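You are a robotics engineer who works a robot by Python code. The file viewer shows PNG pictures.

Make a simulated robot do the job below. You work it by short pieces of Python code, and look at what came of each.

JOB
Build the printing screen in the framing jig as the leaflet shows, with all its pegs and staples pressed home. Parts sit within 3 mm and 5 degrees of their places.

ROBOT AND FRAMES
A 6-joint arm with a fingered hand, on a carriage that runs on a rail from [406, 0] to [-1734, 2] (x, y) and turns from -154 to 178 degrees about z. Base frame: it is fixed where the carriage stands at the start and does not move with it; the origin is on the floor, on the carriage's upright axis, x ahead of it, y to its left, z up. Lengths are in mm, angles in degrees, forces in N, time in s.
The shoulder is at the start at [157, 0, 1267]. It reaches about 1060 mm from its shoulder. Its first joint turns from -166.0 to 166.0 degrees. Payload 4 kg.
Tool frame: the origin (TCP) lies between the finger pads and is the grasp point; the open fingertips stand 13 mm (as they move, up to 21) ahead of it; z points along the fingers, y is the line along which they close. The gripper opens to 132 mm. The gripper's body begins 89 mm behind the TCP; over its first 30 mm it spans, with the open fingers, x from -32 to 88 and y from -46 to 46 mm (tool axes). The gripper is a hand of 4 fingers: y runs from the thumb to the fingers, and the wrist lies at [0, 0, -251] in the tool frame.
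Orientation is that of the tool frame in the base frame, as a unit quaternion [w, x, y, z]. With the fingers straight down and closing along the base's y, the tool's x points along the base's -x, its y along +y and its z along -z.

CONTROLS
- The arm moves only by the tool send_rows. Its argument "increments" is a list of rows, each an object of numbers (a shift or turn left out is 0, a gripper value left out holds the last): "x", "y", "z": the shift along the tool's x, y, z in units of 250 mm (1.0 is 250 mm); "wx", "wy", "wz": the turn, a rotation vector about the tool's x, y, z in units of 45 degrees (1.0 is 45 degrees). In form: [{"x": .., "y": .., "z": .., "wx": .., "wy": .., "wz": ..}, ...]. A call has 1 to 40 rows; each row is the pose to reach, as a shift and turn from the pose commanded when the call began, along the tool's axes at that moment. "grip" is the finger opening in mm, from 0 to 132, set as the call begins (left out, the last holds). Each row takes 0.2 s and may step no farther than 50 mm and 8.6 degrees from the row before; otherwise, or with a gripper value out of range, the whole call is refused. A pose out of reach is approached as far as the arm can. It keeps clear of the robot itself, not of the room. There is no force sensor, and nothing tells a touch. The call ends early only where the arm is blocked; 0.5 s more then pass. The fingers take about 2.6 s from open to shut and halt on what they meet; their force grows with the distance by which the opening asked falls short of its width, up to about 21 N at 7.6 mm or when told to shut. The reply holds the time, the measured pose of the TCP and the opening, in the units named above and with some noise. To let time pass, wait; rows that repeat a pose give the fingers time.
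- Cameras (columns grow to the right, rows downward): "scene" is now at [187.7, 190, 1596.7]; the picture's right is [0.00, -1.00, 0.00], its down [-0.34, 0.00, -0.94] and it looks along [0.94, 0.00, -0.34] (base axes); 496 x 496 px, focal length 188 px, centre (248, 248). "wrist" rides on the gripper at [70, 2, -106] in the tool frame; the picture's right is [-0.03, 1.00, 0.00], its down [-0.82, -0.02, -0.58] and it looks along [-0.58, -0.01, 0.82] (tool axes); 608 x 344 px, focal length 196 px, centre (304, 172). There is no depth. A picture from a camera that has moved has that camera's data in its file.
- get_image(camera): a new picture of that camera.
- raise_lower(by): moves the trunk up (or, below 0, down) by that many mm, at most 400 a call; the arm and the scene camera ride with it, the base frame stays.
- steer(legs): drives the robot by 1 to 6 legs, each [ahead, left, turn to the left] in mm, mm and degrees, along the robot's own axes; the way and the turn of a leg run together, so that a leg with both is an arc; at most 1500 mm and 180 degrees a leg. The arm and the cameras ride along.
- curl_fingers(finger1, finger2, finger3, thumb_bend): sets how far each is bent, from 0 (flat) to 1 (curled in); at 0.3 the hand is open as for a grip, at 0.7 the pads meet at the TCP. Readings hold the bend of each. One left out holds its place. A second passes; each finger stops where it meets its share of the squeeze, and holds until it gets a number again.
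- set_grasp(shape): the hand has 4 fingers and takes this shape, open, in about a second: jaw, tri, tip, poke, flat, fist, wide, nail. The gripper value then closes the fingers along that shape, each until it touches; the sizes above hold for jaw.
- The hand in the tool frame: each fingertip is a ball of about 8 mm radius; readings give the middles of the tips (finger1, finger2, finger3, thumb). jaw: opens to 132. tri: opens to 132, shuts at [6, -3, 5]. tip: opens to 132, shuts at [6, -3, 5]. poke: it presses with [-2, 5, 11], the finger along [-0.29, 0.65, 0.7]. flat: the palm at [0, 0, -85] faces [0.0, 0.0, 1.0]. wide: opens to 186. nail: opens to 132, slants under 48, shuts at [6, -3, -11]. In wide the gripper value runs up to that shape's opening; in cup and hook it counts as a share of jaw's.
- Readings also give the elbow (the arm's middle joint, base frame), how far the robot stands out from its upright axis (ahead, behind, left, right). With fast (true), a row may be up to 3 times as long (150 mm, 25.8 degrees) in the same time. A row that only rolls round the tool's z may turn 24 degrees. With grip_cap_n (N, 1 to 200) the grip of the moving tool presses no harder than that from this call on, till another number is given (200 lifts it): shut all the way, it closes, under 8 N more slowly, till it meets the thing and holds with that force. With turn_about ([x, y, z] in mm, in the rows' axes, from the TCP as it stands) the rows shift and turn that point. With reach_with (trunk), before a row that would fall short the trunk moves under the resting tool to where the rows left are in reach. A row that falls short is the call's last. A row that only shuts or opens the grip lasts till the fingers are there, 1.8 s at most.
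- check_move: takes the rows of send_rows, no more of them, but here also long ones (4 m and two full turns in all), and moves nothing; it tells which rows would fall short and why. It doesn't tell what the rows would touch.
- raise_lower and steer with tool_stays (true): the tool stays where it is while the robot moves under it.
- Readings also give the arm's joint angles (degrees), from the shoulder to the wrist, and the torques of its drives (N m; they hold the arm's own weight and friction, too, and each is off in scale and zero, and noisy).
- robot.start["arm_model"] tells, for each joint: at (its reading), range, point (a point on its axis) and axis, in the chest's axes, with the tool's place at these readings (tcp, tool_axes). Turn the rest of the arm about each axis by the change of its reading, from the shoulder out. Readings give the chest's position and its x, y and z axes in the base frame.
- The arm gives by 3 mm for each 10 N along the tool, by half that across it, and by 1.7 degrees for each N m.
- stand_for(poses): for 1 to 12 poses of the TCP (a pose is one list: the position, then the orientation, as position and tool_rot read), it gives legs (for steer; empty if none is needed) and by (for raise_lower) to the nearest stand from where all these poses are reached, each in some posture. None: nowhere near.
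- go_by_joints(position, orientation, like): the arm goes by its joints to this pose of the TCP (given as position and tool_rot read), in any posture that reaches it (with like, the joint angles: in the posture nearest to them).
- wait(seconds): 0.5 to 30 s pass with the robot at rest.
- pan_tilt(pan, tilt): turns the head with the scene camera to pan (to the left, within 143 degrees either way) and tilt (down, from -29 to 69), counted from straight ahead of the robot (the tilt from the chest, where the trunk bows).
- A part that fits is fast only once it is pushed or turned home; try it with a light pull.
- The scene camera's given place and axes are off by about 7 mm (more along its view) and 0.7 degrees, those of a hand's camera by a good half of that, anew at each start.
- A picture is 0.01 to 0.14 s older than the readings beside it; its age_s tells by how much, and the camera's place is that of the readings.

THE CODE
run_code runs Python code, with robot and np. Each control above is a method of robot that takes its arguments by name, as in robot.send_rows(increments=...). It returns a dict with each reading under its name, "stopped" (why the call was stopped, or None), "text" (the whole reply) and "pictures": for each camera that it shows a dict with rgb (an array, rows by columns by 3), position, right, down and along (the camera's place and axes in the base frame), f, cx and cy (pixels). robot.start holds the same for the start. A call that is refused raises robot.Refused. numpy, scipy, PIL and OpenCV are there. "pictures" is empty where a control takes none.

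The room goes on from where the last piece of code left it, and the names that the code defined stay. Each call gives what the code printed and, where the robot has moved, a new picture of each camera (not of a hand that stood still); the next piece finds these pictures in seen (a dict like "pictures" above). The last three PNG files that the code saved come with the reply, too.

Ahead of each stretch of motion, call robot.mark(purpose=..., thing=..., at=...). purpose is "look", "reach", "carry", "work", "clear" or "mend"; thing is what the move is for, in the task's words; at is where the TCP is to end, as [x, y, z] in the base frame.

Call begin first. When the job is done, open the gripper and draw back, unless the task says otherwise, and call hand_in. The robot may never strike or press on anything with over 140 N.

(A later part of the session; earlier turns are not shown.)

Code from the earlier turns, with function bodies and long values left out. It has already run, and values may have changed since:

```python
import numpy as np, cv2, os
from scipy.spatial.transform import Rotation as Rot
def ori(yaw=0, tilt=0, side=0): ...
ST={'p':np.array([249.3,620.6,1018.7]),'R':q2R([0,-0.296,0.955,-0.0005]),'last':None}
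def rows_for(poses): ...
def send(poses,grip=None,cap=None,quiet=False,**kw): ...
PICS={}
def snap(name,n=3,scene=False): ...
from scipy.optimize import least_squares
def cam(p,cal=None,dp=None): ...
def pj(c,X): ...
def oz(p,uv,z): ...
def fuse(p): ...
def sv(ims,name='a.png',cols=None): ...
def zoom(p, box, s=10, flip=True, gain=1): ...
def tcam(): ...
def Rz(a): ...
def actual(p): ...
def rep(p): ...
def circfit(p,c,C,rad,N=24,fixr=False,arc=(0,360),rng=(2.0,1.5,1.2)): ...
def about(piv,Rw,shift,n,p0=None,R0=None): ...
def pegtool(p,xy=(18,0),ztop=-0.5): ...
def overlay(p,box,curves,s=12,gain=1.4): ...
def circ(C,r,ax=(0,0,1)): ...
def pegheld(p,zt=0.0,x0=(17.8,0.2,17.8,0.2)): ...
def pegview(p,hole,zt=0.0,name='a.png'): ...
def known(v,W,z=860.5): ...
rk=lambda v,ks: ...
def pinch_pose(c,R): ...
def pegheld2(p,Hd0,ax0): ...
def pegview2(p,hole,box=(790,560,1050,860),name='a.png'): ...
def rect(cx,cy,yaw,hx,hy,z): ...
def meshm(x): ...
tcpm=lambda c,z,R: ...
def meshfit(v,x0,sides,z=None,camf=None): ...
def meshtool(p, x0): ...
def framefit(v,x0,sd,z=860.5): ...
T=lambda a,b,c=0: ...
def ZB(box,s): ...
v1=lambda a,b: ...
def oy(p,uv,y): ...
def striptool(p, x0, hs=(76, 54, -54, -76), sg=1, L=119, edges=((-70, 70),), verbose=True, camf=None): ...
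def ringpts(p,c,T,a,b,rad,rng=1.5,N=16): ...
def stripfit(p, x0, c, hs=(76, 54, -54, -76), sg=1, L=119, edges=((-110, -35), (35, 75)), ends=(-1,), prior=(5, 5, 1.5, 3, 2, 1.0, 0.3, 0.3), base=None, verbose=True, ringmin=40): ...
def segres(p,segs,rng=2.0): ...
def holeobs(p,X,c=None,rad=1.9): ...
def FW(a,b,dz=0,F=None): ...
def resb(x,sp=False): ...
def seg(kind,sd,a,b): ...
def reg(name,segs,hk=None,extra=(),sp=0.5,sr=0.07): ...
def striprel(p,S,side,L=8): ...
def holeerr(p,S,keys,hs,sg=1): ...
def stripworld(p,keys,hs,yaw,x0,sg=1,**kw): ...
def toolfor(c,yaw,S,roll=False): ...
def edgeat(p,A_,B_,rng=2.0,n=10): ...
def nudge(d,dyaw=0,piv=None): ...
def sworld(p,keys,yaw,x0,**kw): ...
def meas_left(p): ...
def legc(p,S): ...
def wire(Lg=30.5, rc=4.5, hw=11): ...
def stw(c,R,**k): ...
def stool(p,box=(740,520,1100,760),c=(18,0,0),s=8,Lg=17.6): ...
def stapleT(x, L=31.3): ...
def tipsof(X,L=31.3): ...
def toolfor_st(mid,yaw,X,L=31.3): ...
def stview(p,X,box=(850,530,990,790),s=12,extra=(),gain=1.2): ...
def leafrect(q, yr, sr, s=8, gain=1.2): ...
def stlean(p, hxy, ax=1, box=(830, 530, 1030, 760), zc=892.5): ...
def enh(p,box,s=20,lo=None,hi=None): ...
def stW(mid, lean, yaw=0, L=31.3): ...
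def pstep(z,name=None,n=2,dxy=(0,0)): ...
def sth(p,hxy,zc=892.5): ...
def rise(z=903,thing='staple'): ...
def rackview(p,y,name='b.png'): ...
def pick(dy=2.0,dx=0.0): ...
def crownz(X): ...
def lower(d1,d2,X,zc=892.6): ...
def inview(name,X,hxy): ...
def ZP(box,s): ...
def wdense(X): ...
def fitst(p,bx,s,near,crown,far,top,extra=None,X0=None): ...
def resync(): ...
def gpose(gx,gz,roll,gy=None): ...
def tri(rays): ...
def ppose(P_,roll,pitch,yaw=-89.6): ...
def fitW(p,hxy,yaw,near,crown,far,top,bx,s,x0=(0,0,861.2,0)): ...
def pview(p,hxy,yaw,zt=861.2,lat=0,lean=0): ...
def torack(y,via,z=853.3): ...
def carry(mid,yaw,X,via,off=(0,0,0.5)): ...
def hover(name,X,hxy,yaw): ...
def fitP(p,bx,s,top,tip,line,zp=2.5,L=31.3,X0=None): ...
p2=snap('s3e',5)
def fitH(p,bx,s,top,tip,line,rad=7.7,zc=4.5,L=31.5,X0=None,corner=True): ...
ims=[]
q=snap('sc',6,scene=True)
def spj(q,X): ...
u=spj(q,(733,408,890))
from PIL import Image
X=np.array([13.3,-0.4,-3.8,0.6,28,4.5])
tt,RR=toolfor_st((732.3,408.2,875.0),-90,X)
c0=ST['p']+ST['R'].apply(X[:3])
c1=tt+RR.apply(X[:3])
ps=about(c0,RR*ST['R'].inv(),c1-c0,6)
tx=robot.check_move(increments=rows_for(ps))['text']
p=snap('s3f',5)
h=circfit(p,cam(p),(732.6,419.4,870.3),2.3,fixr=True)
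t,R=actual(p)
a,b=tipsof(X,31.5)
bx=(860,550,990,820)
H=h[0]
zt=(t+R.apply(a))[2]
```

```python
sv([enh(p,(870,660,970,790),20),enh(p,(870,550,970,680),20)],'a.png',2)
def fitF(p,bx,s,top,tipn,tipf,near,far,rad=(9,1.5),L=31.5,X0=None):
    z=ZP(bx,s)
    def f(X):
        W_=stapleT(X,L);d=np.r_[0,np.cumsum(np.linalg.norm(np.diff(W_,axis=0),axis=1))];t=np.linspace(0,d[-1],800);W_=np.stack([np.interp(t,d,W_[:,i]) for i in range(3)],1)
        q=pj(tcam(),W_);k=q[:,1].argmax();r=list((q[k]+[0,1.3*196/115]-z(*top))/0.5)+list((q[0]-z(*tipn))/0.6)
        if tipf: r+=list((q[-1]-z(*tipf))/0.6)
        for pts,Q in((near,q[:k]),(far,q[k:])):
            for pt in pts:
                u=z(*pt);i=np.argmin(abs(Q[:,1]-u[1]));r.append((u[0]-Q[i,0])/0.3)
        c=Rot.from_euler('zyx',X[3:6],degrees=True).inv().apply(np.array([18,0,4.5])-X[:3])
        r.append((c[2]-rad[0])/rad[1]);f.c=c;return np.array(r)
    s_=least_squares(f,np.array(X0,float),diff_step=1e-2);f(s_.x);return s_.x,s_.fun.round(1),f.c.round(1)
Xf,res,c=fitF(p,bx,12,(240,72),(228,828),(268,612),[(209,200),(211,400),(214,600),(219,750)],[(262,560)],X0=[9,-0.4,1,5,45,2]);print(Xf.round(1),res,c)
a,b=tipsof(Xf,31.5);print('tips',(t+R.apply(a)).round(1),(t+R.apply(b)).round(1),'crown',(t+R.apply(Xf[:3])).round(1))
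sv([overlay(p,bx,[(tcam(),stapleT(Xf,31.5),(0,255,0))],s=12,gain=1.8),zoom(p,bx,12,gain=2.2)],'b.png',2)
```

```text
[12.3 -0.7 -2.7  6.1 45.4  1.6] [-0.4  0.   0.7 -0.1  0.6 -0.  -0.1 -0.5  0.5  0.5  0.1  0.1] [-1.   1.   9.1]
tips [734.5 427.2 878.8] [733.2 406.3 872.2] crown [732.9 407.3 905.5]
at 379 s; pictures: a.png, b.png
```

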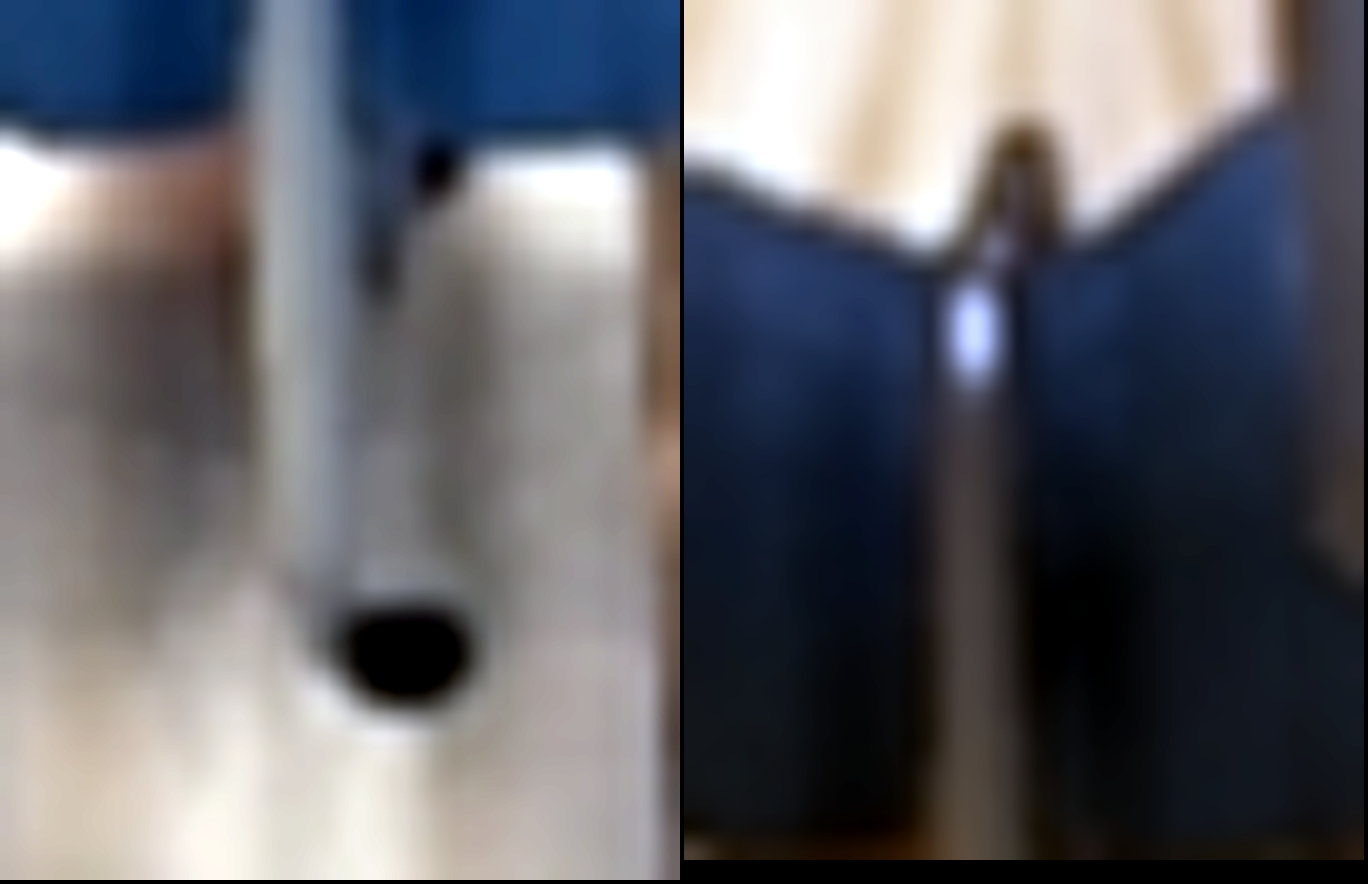

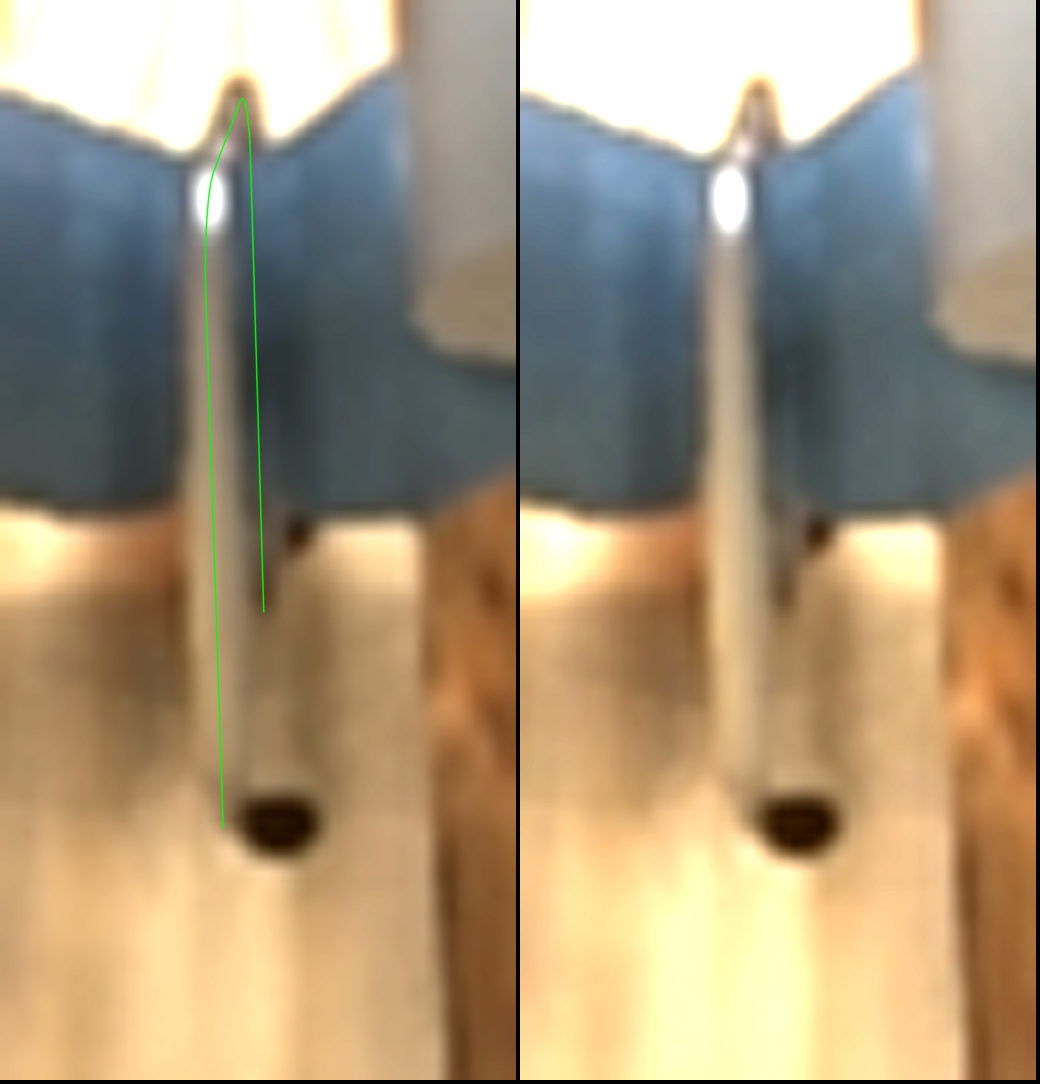

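```python
X=Xf.copy();a,b=tipsof(X,31.5);fb=ST['p']+ST['R'].apply(b)
ps=about(fb,Rz(3.7),(-0.7,-9.7,1.8),4)
ps[0]=(ps[0][0]+[0,0,1.0],ps[0][1]);ps[1]=(ps[1][0]+[0,0,1.0],ps[1][1]);ps[2]=(ps[2][0]+[0,0,0.5],ps[2][1])
robot.mark(purpose='carry',thing='staple',at=[float(v) for v in ps[-1][0]]);send(ps)
def look2(name,X,hxy=(732.6,419.4),bx=(860,550,990,820)):
    p=snap(name,5);fuse(p);rep(p)
    h=circfit(p,cam(p),(hxy[0],hxy[1],870.3),2.3,fixr=True);print('hole',h)
    t,R=actual(p);a,b=tipsof(X,31.5);print('tips',(t+R.apply(a)).round(2),(t+R.apply(b)).round(2),'crown',(t+R.apply(X[:3])).round(2));H=h[0]
    sv([overlay(p,bx,[(tcam(),stapleT(X,31.5),(0,255,0)),(cam(p),[(H[0],H[1],870.3),(H[0],H[1],872)],(255,0,0)),(cam(p),[(H[0],H[1]-22,870.3),(H[0],H[1]-22,872)],(255,0,0))],s=12,gain=1.5),zoom(p,bx,12,gain=1.5),enh(p,(880,670,970,820),20)],'b.png',3)
    return p,H
p,H=look2('s3g',X)
```

```text
t 380.0 cmd [733.1 385.1 911. ] err [ 0.9  1.2 -0.6] rot err [ 0.13  0.04 -0.08] w 0.0 stopped None
actual [733.86 385.79 910.65] rot err [ 0.13 -0.   -0.03] yaw -85.74 pos err [ 0.71  0.72 -0.38]
hole (array([732.87, 419.34,   2.14]), 24, 0.11)
tips [732.45 417.78 880.55] [732.47 396.82 873.89] crown [732.06 397.76 907.24]
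at 380 s; pictures: scene, wrist, b.png
```

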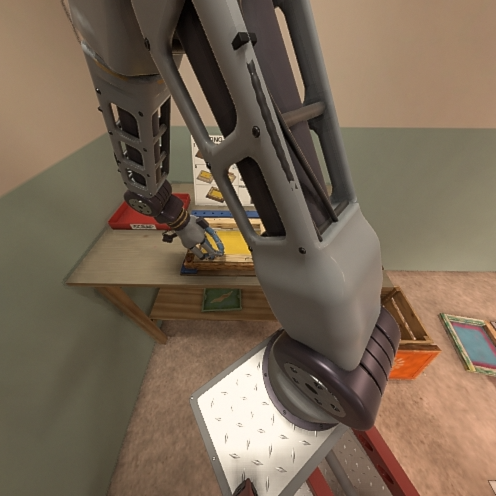

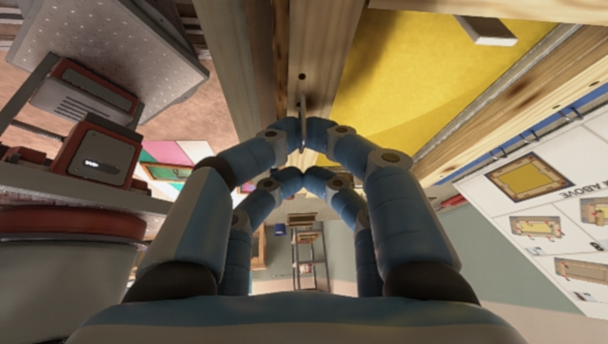

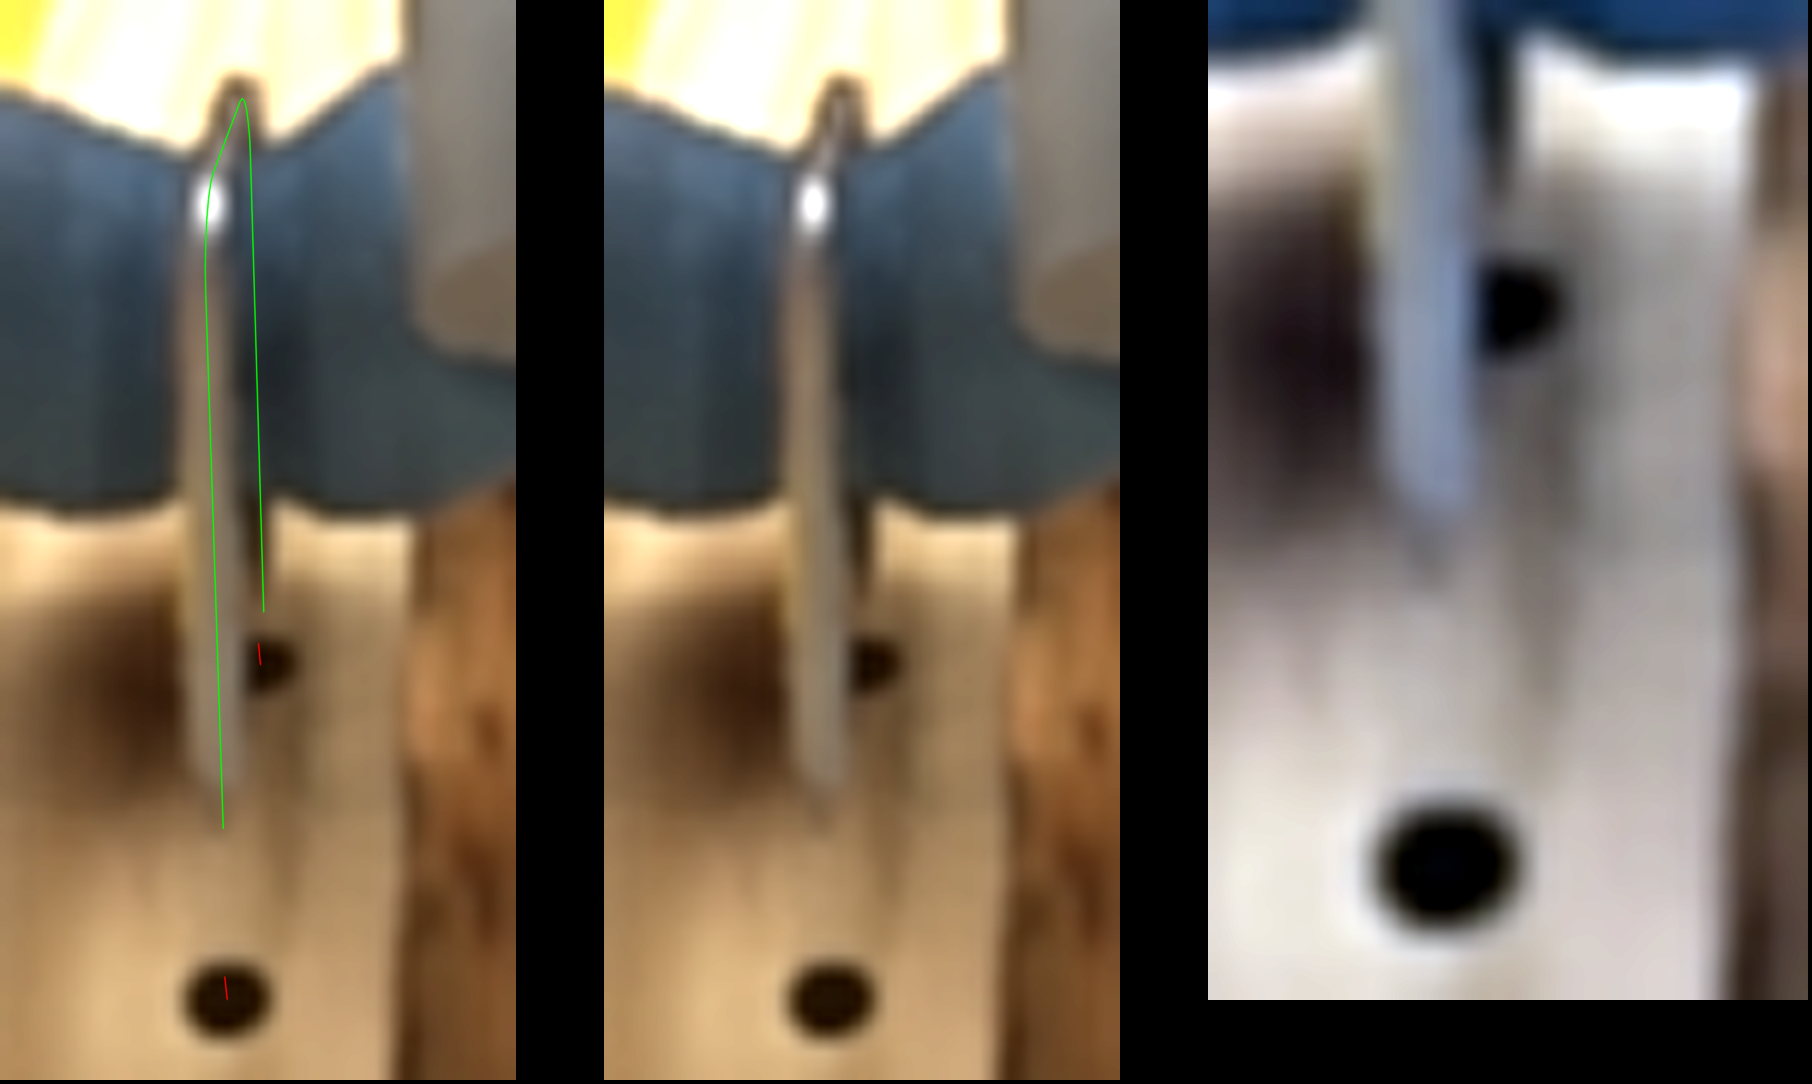

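```python
p0=ST['p'].copy();R0=ST['R'];t=p0+[0.1,1.6,-7.2];robot.mark(purpose='carry',thing='staple',at=[float(v) for v in t])
send([(p0+[0.1,0,-1.8],R0),(p0+[0.1,0.5,-3.6],R0),(p0+[0.1,1.1,-5.4],R0),(t,R0)])
p,H=look2('s3h',X)
```

```text
t 381.1 cmd [733.2 386.7 903.8] err [ 0.2 -0.5  0.1] rot err [ 0.22 -0.03 -0.05] w 0.0 stopped None
actual [733.82 386.92 903.83] rot err [ 0.2   0.   -0.02] yaw -85.72 pos err [0.57 0.25 0.  ]
hole (array([732.93, 419.29,   2.17]), 24, 0.12)
tips [732.4  418.95 873.77] [732.42 397.99 867.08] crown [732.02 398.9  900.43]
at 381 s; pictures: scene, wrist, b.png
```

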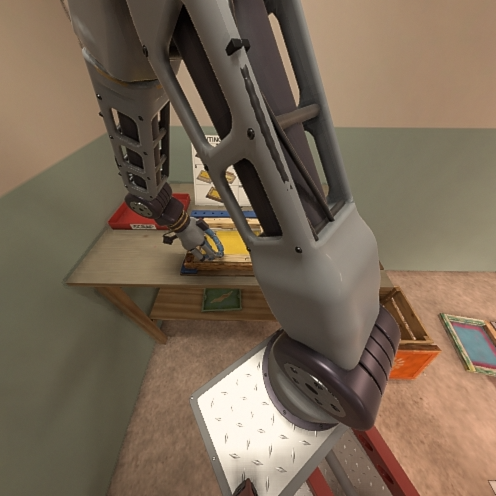

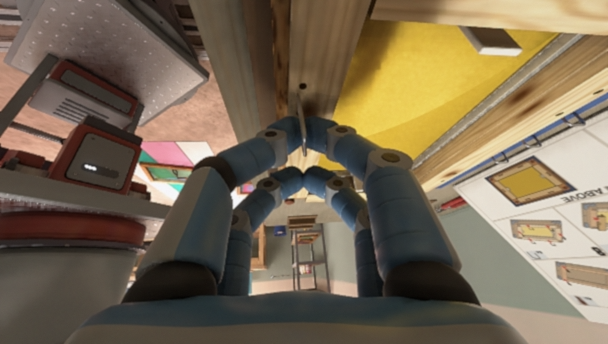

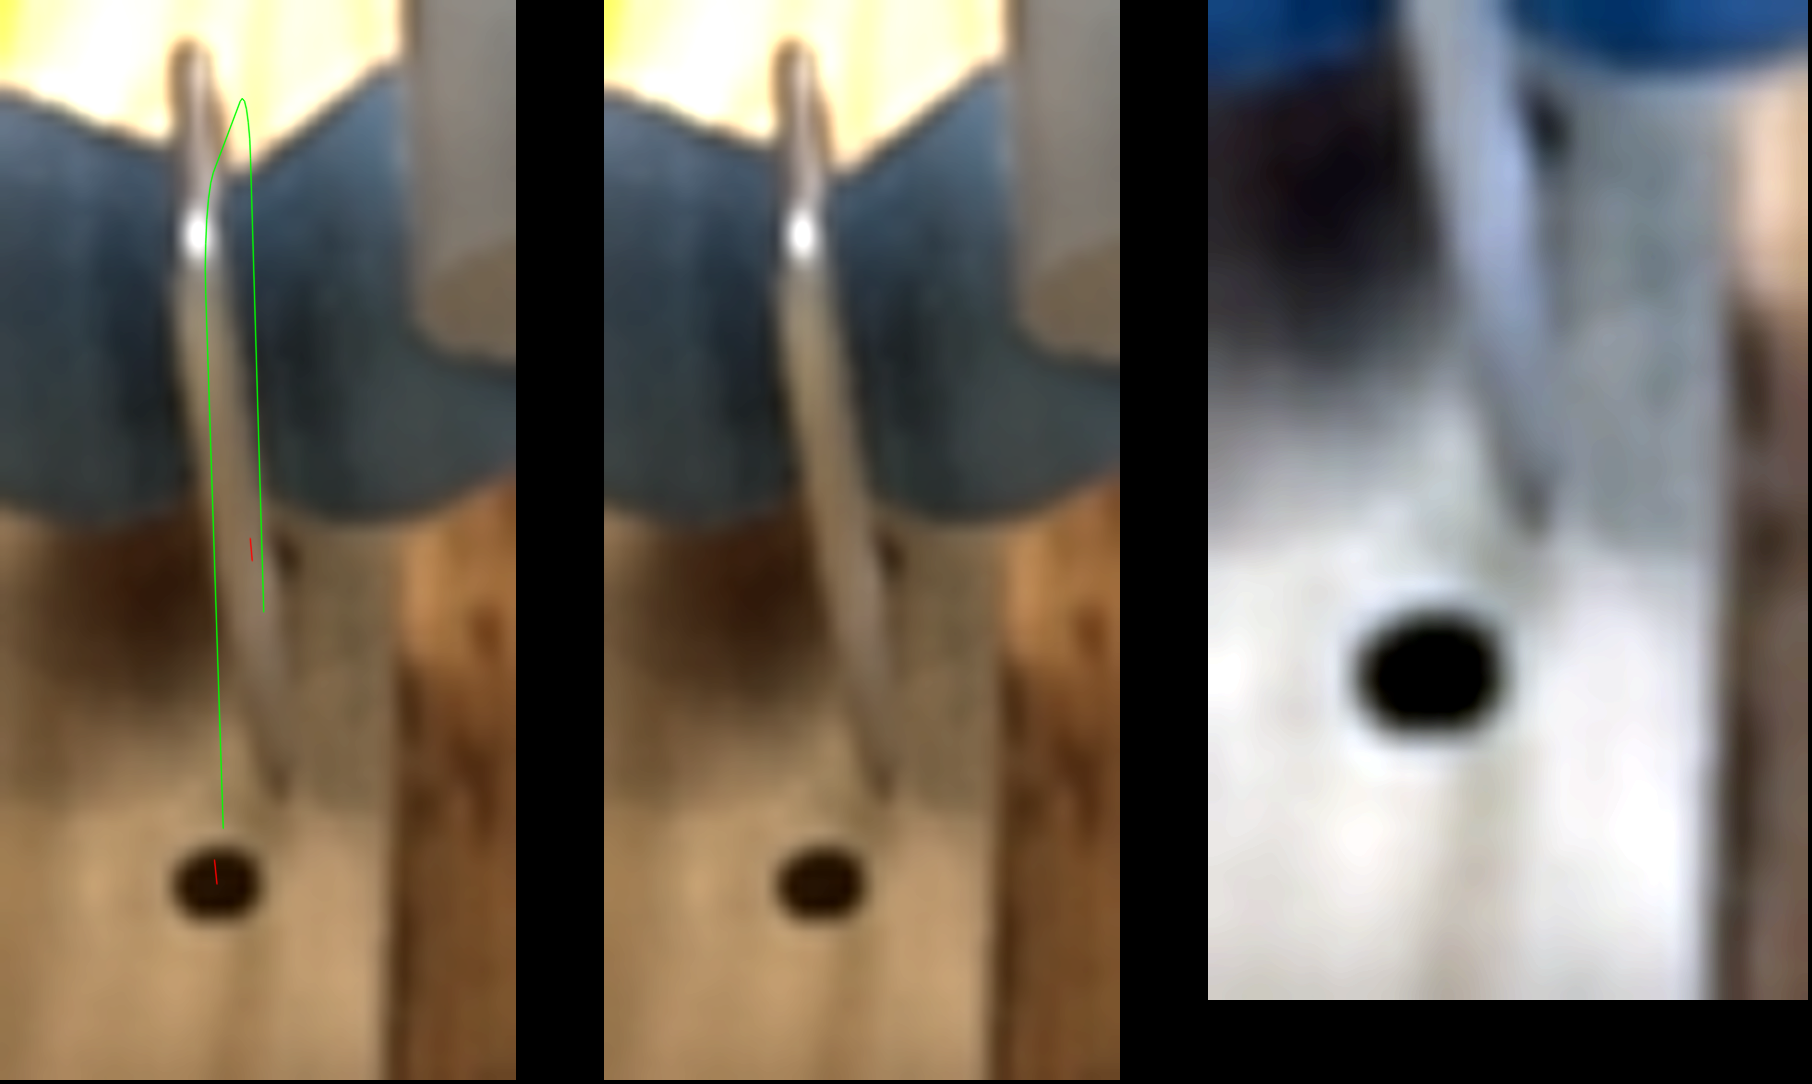

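```python
bx=(860,550,990,820);t,R=actual(p)
for rad in((9,1.5),(11.5,0.5)):
    Xf,res,c=fitF(p,bx,12,(190,40),(283,802),None,[(198,235),(210,360),(238,520),(262,680)],[(216,130)],rad=rad,X0=[13,1,-4,-3,35,7]);print(Xf.round(1),res,c)
    a,b=tipsof(Xf,31.5);print('tips',(t+R.apply(a)).round(1),(t+R.apply(b)).round(1),'crown',(t+R.apply(Xf[:3])).round(1),H)
    if rad[0]==9: Xb=Xf
sv([overlay(p,bx,[(tcam(),stapleT(Xb,31.5),(0,255,0))],s=12,gain=1.8),enh(p,(880,660,970,730),24)],'b.png',2)
```

```text
[14.1  0.9 -5.2 -3.6 31.9  8.7] [-1.6 -0.7  0.1  0.8 -0.3  0.3 -0.2  0.3 -1.   0.9] [-1.8  0.5 10.4]
tips [730.  414.8 871.4] [732.1 393.  869.8] crown [733.2 401.8 901.9] [732.93 419.29   2.17]
[12.6  1.  -5.5 -4.3 39.6  9.9] [-1.4  0.3  0.2  0.3 -0.9  0.7 -0.1  0.2 -0.7 -0.7] [-2.3  0.6 11.2]
tips [729.6 417.7 874.4] [731.6 396.3 869.9] crown [733.3 400.7 902.9] [732.93 419.29   2.17]
at 381 s; pictures: b.png
```

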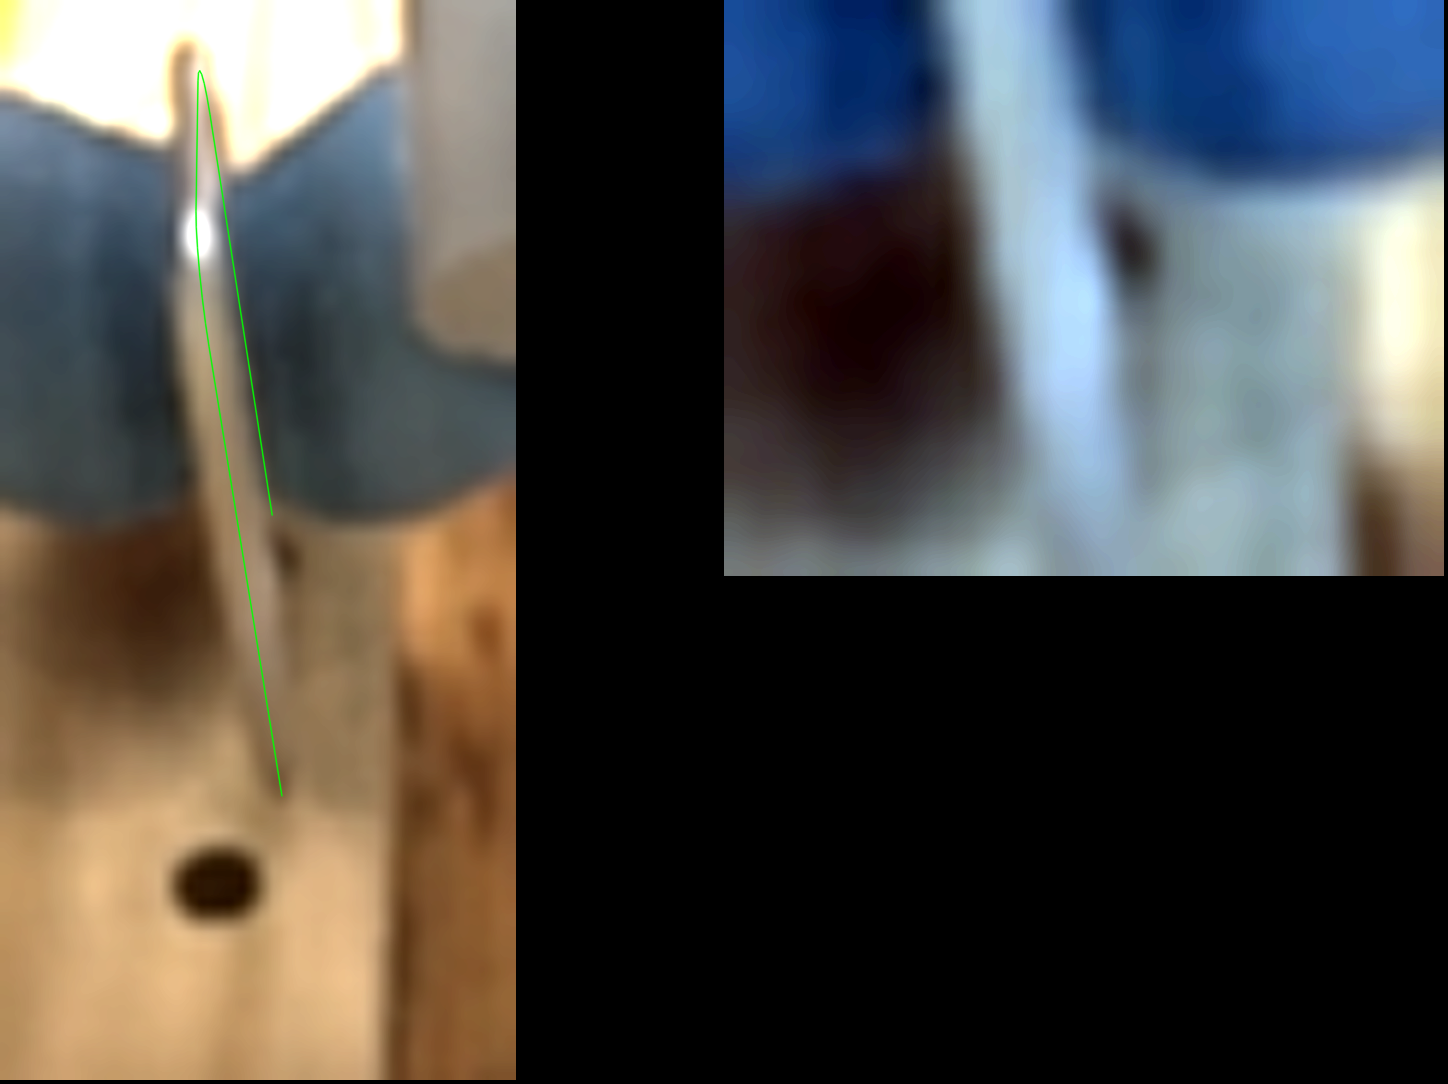

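```python
Pc=np.array([18,0,4.5]);print('P now actual',(t+R.apply(Pc)).round(2),'cmd',(ST['p']+ST['R'].apply(Pc)).round(2))
R1=ori(-85.0);P0=ST['p']+ST['R'].apply(Pc);P1=np.array([730.9,402.5,891.3])
ps=about(P0,R1*ST['R'].inv(),P1-P0,6)
e=ps[-1];ps+= [(e[0]+[0,0,1.2],R1),(e[0]+[0,0,2.6],R1),(e[0]+[0,0,4],R1)]
tx=robot.check_move(increments=rows_for(ps))['text'];assert tx.startswith('every'),tx
robot.mark(purpose='mend',thing='staple',at=[float(v) for v in ps[-1][0]]);send(ps)
X=np.array([18,0.2,-5,0,0,0.])
p,H=look2('s3i',X,bx=(860,530,990,800))
```

```text
P now actual [733.14 400.74 891.46] cmd [732.57 400.44 891.42]
t 383.2 cmd [732.5 384.6 899.8] err [-0.2  1.3 -1.3] rot err [-0.15 -0.17 -0.13] w 0.0 stopped None
actual [733.08 386.16 899.03] rot err [-0.09 -0.22 -0.15] yaw -85.15 pos err [ 0.61  1.6  -0.77]
hole (array([732.6 , 421.15,   2.21]), 24, 0.13)
tips [730.93 415.04 872.47] [732.79 393.11 872.51] crown [731.74 404.12 903.99]
at 385 s; pictures: scene, wrist, b.png
```

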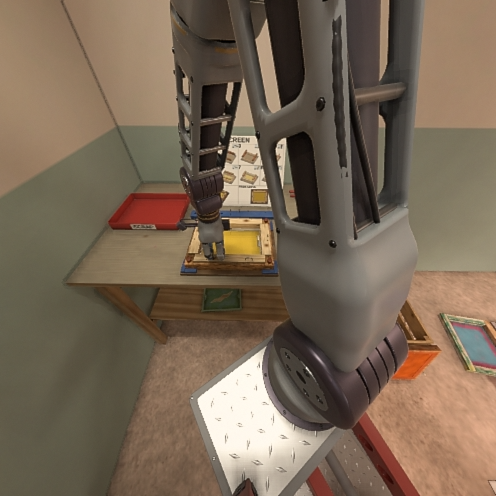

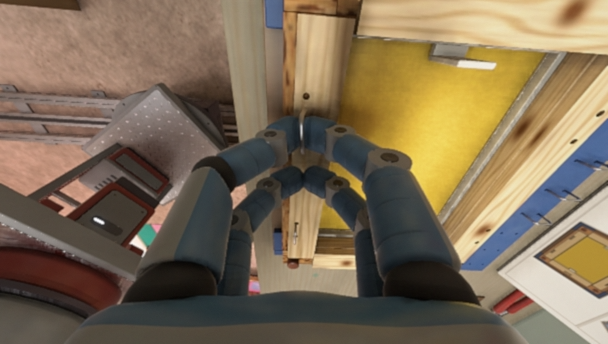

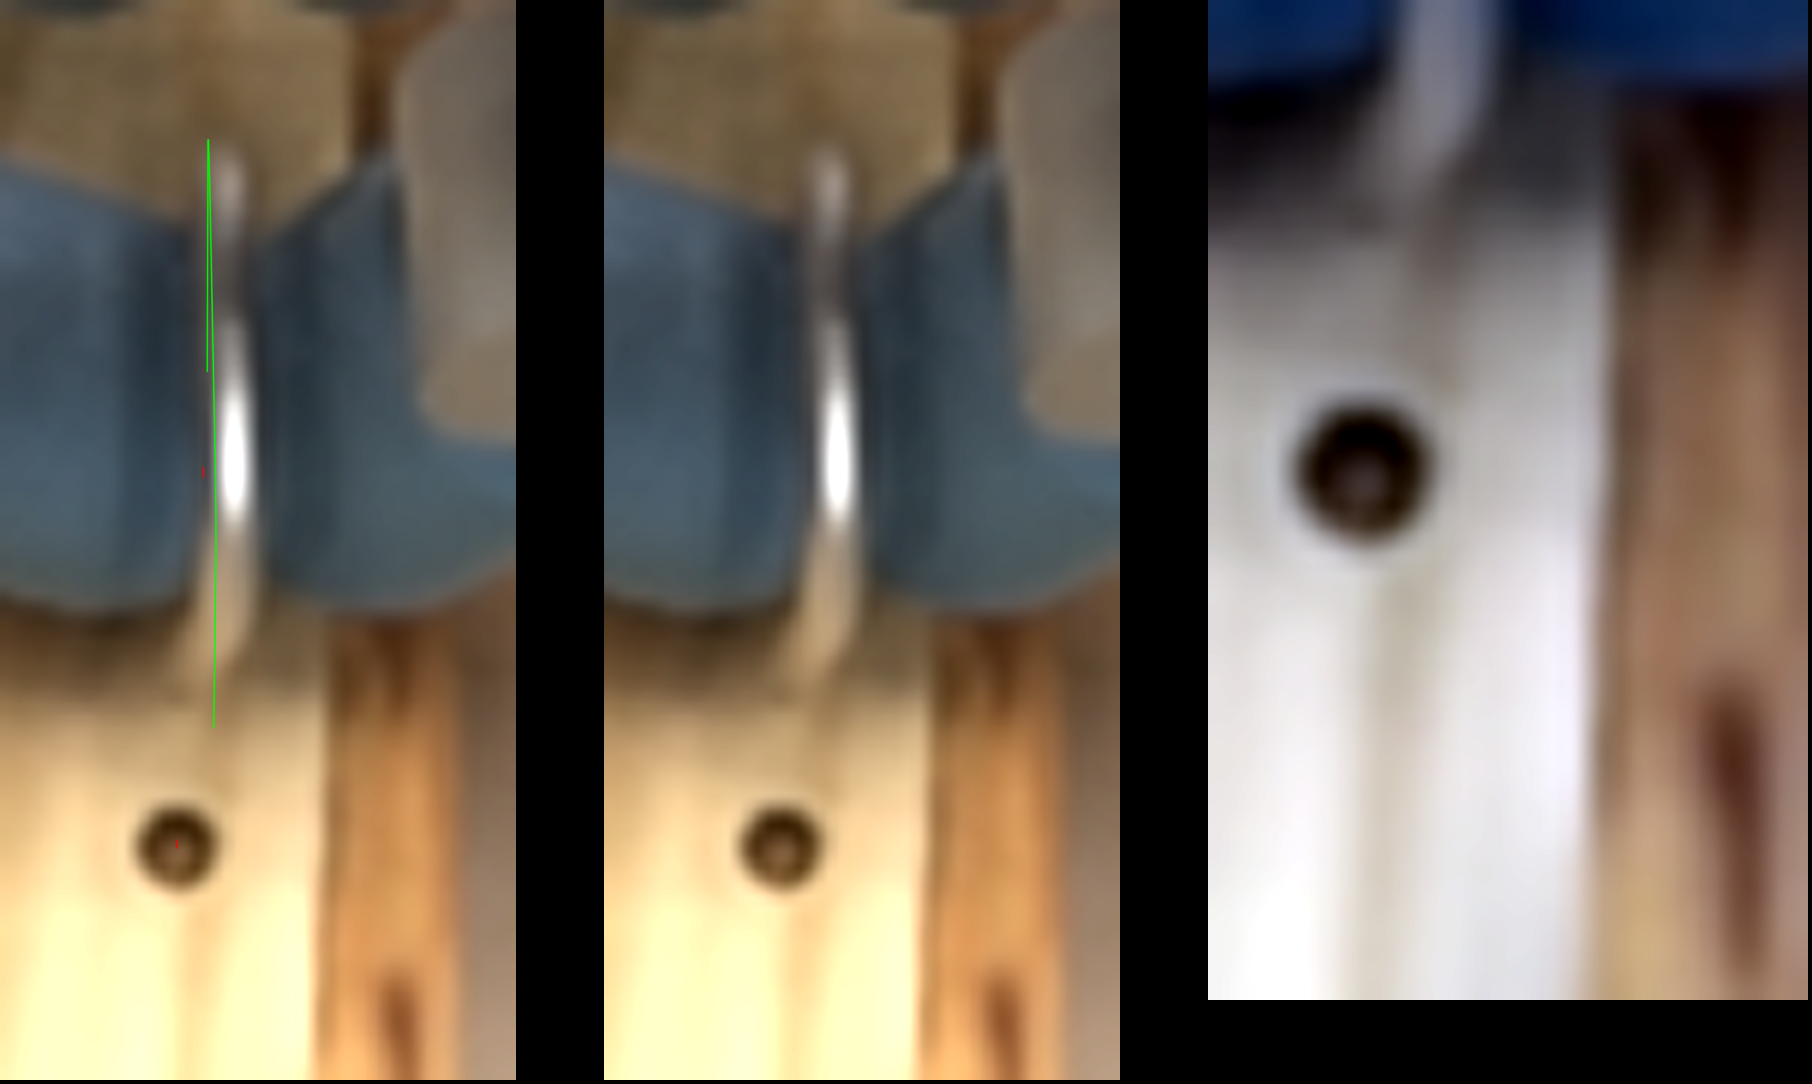

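```python
def fitG(p,bx,s,top,end,line,zc=(-5,0.7),X0=None,Lc=27.8):
    z=ZP(bx,s)
    def f(X):
        W_=stapleT(X,Lc);d=np.r_[0,np.cumsum(np.linalg.norm(np.diff(W_,axis=0),axis=1))];t=np.linspace(0,d[-1],800);W_=np.stack([np.interp(t,d,W_[:,i]) for i in range(3)],1)
        q=pj(tcam(),W_);k=q[:,1].argmax();r=list((q[k]+[0,1.2*196/110]-z(*top))/[0.5,0.4])+list((q[0]-[0,1.5*196/135]-z(*end))/0.5)
        for pt in line:
            u=z(*pt);Q=q[:k];i=np.argmin(abs(Q[:,1]-u[1]));r.append((u[0]-Q[i,0])/0.3)
        r.append((X[2]-zc[0])/zc[1]);return np.array(r)
    s_=least_squares(f,np.array(X0,float),diff_step=1e-2);return s_.x,s_.fun.round(1)
bx=(860,530,990,800);t,R=actual(p)
Xf,res=fitG(p,bx,12,(225,145),(208,683),[(227,200),(232,350),(234,450),(229,560)],X0=[19,-0.7,-5,1,-8,-3]);print(Xf.round(1),res)
a,b=tipsof(Xf,31.5);print('tips',(t+R.apply(a)).round(1),(t+R.apply(b)).round(1),'crown',(t+R.apply(Xf[:3])).round(1),H)
sv([overlay(p,bx,[(tcam(),stapleT(Xf,31.5),(0,255,0))],s=12,gain=1.5),enh(p,(880,650,970,790),20)],'b.png',2)
for k,tp,en,ln,zc in [('s2b',(246,92),(243,768),[(246,200),(260,400),(255,600)],-5),('s3c',None,None,None,0)]:
    if tp: print(k,fitG(PICS[k],(860,530,980,760),12,tp,en,ln,X0=[17,-1.7,-5,2,6,-1]))
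```

```text
[ 21.8  -0.6  -5.    0.1 -14.4  -2.1] [-0.1  0.   0.1 -0.   0.4 -0.4 -0.7  0.7 -0. ]
tips [731.7 410.7 870.8] [733.3 389.4 876.3] crown [730.6 407.8 904. ] [732.6  421.15   2.21]
s2b (array([14.60512998, -1.78933131, -4.89907032, -0.74204304, 13.62054474,
       -1.15086341]), array([ 0.8, -0.2, -0.5,  0.1,  0.7, -0. , -0.5,  0.1]))
at 385 s; pictures: b.png
```

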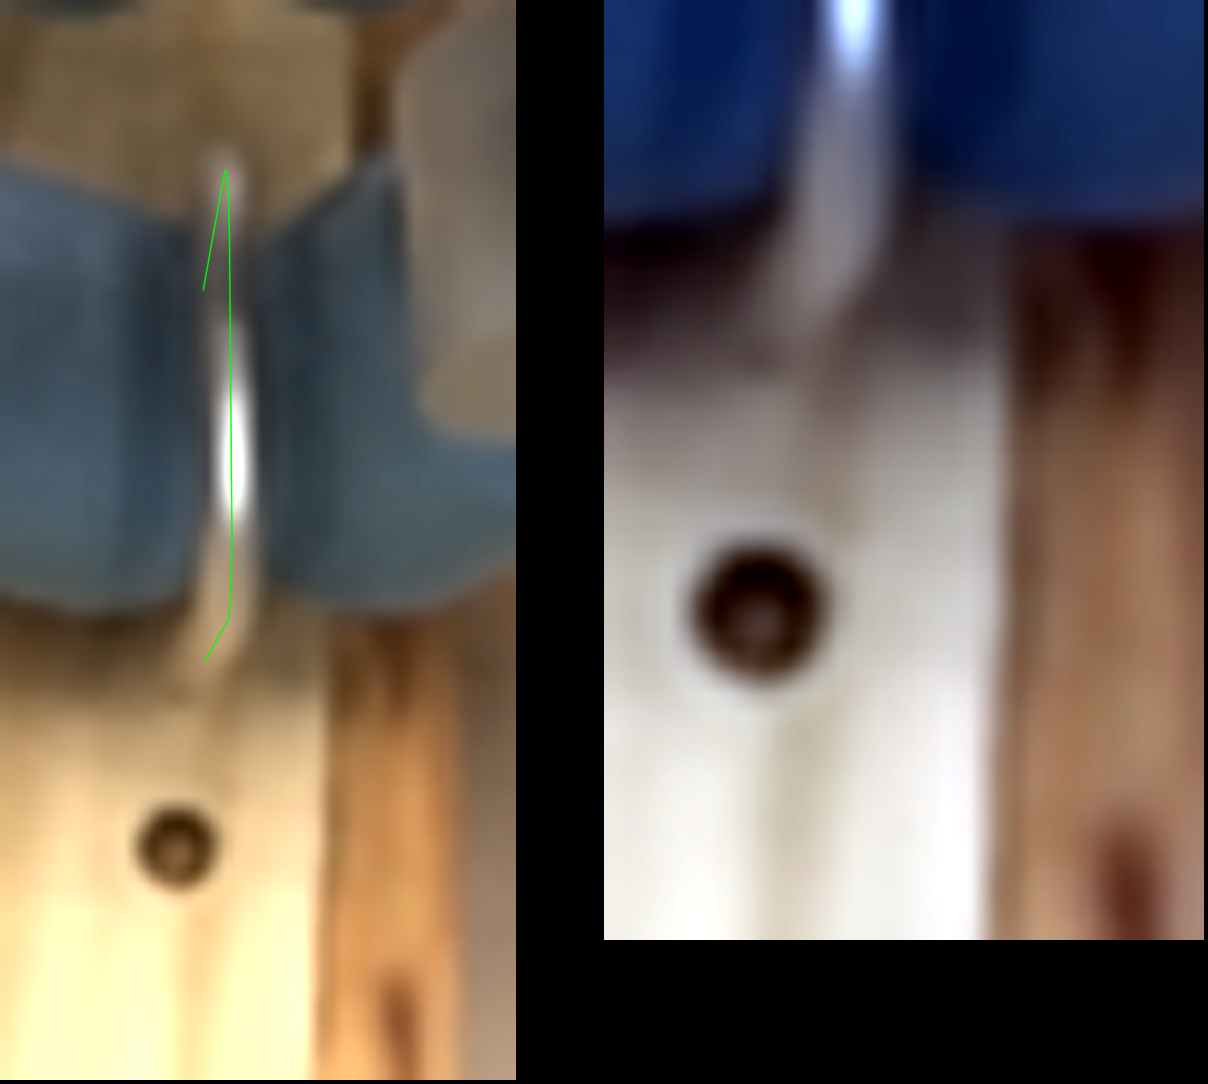

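```python
X=Xf.copy();a,b=tipsof(X,31.5);na=ST['p']+ST['R'].apply(a)
p0=ST['p'].copy();R0=ST['R'];ps=[(p0+[0,0,1.8],R0)]+about(na+[0,0,1.8],Rz(-4.8),(0.6,10.5,0.4),4,p0=p0+[0,0,1.8],R0=R0)
robot.mark(purpose='carry',thing='staple',at=[float(v) for v in ps[-1][0]]);send(ps)
p,H=look2('s3j',X,hxy=(732.6,420),bx=(860,530,990,800))
```

```text
t 386.5 cmd [731. 395. 902.] err [-0.5 -0.   0. ] rot err [-0.08 -0.24  0.12] w 0.0 stopped None
actual [731.7  395.47 901.91] rot err [-0.13 -0.32  0.2 ] yaw -89.6 pos err [ 0.69  0.44 -0.09]
hole (array([731.37, 420.01,   2.29]), 15, 0.64)
tips [732.31 420.01 873.64] [732.19 398.72 879.17] crown [730.9  417.27 906.87]
at 387 s; pictures: scene, wrist, b.png
```

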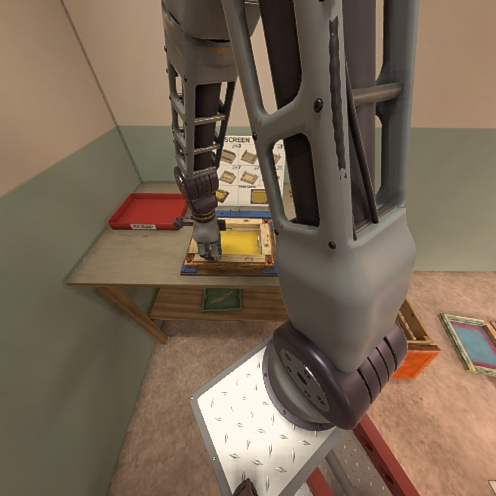

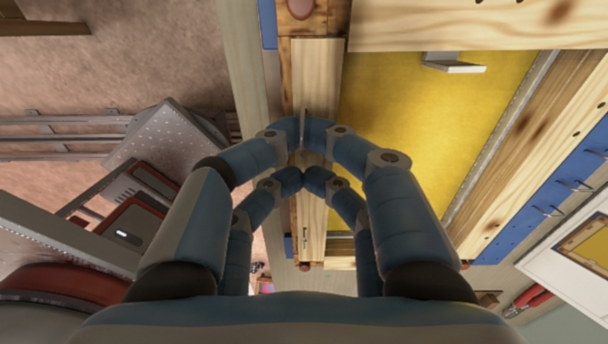

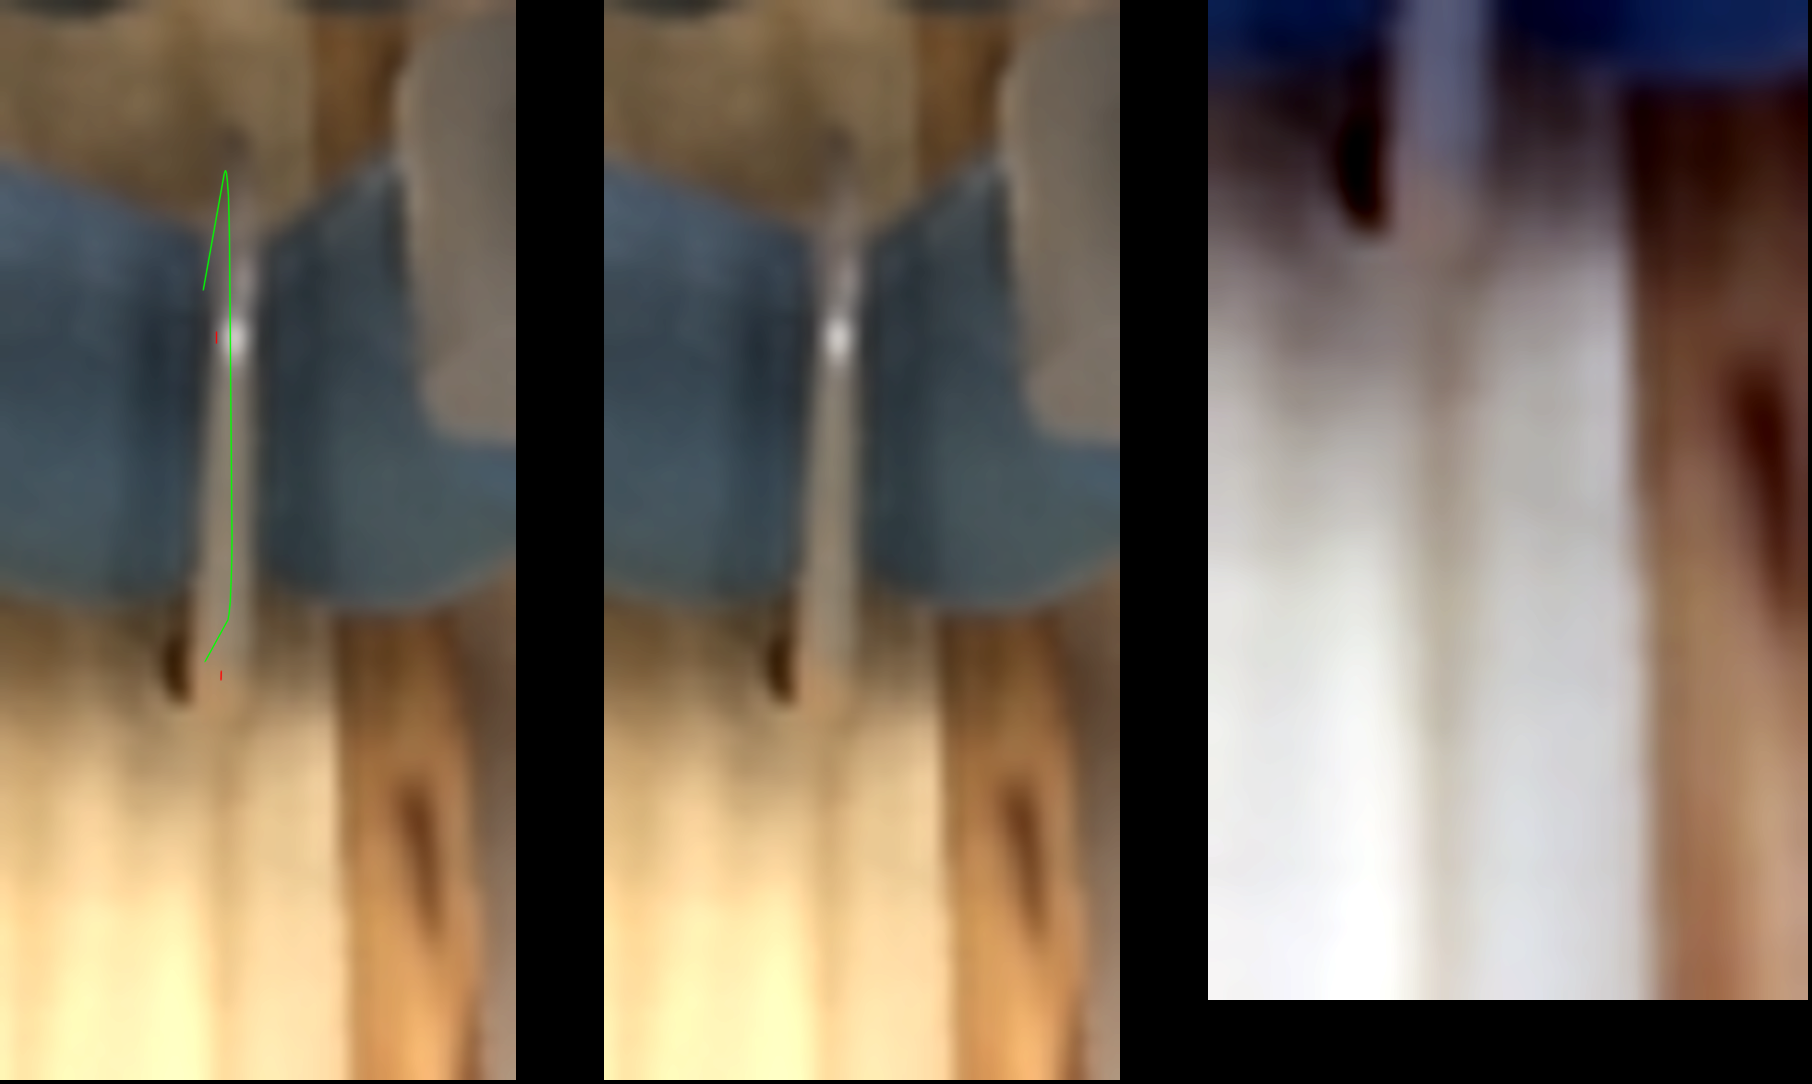

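```python
t,R=actual(p);z=ZP(bx,12)
Xf,res=fitG(p,bx,12,(234,128),(218,724),[(236,200),(235,340),(229,480),(222,620)],X0=[19,-0.7,-5,1,-3,-2]);print(Xf.round(1),res)
H=oz(p,z(201,668),870.3)
a,b=tipsof(Xf,31.5);print('tips',(t+R.apply(a)).round(1),(t+R.apply(b)).round(1),'crown',(t+R.apply(Xf[:3])).round(1),H)
an=np.linspace(0,2*np.pi,30);ring=lambda H:np.c_[H[0]+2.3*np.cos(an),H[1]+2.3*np.sin(an),0*an+870.3]
sv([overlay(p,bx,[(tcam(),stapleT(Xf,31.5),(0,255,0)),(cam(p),ring(H),(255,0,0))],s=12,gain=1.5),enh(p,(880,660,960,740),28)],'b.png',2)
```

```text
[19.5 -0.8 -5.   2.5 -4.7 -0.7] [-0.4  0.   0.2  0.   0.  -0.6  0.2  0.2 -0. ]
tips [731.7 423.3 874.6] [730.9 401.4 876.4] crown [730.7 415.  906.9] [732.56267903 419.25595741 870.3       ]
at 387 s; pictures: b.png
```

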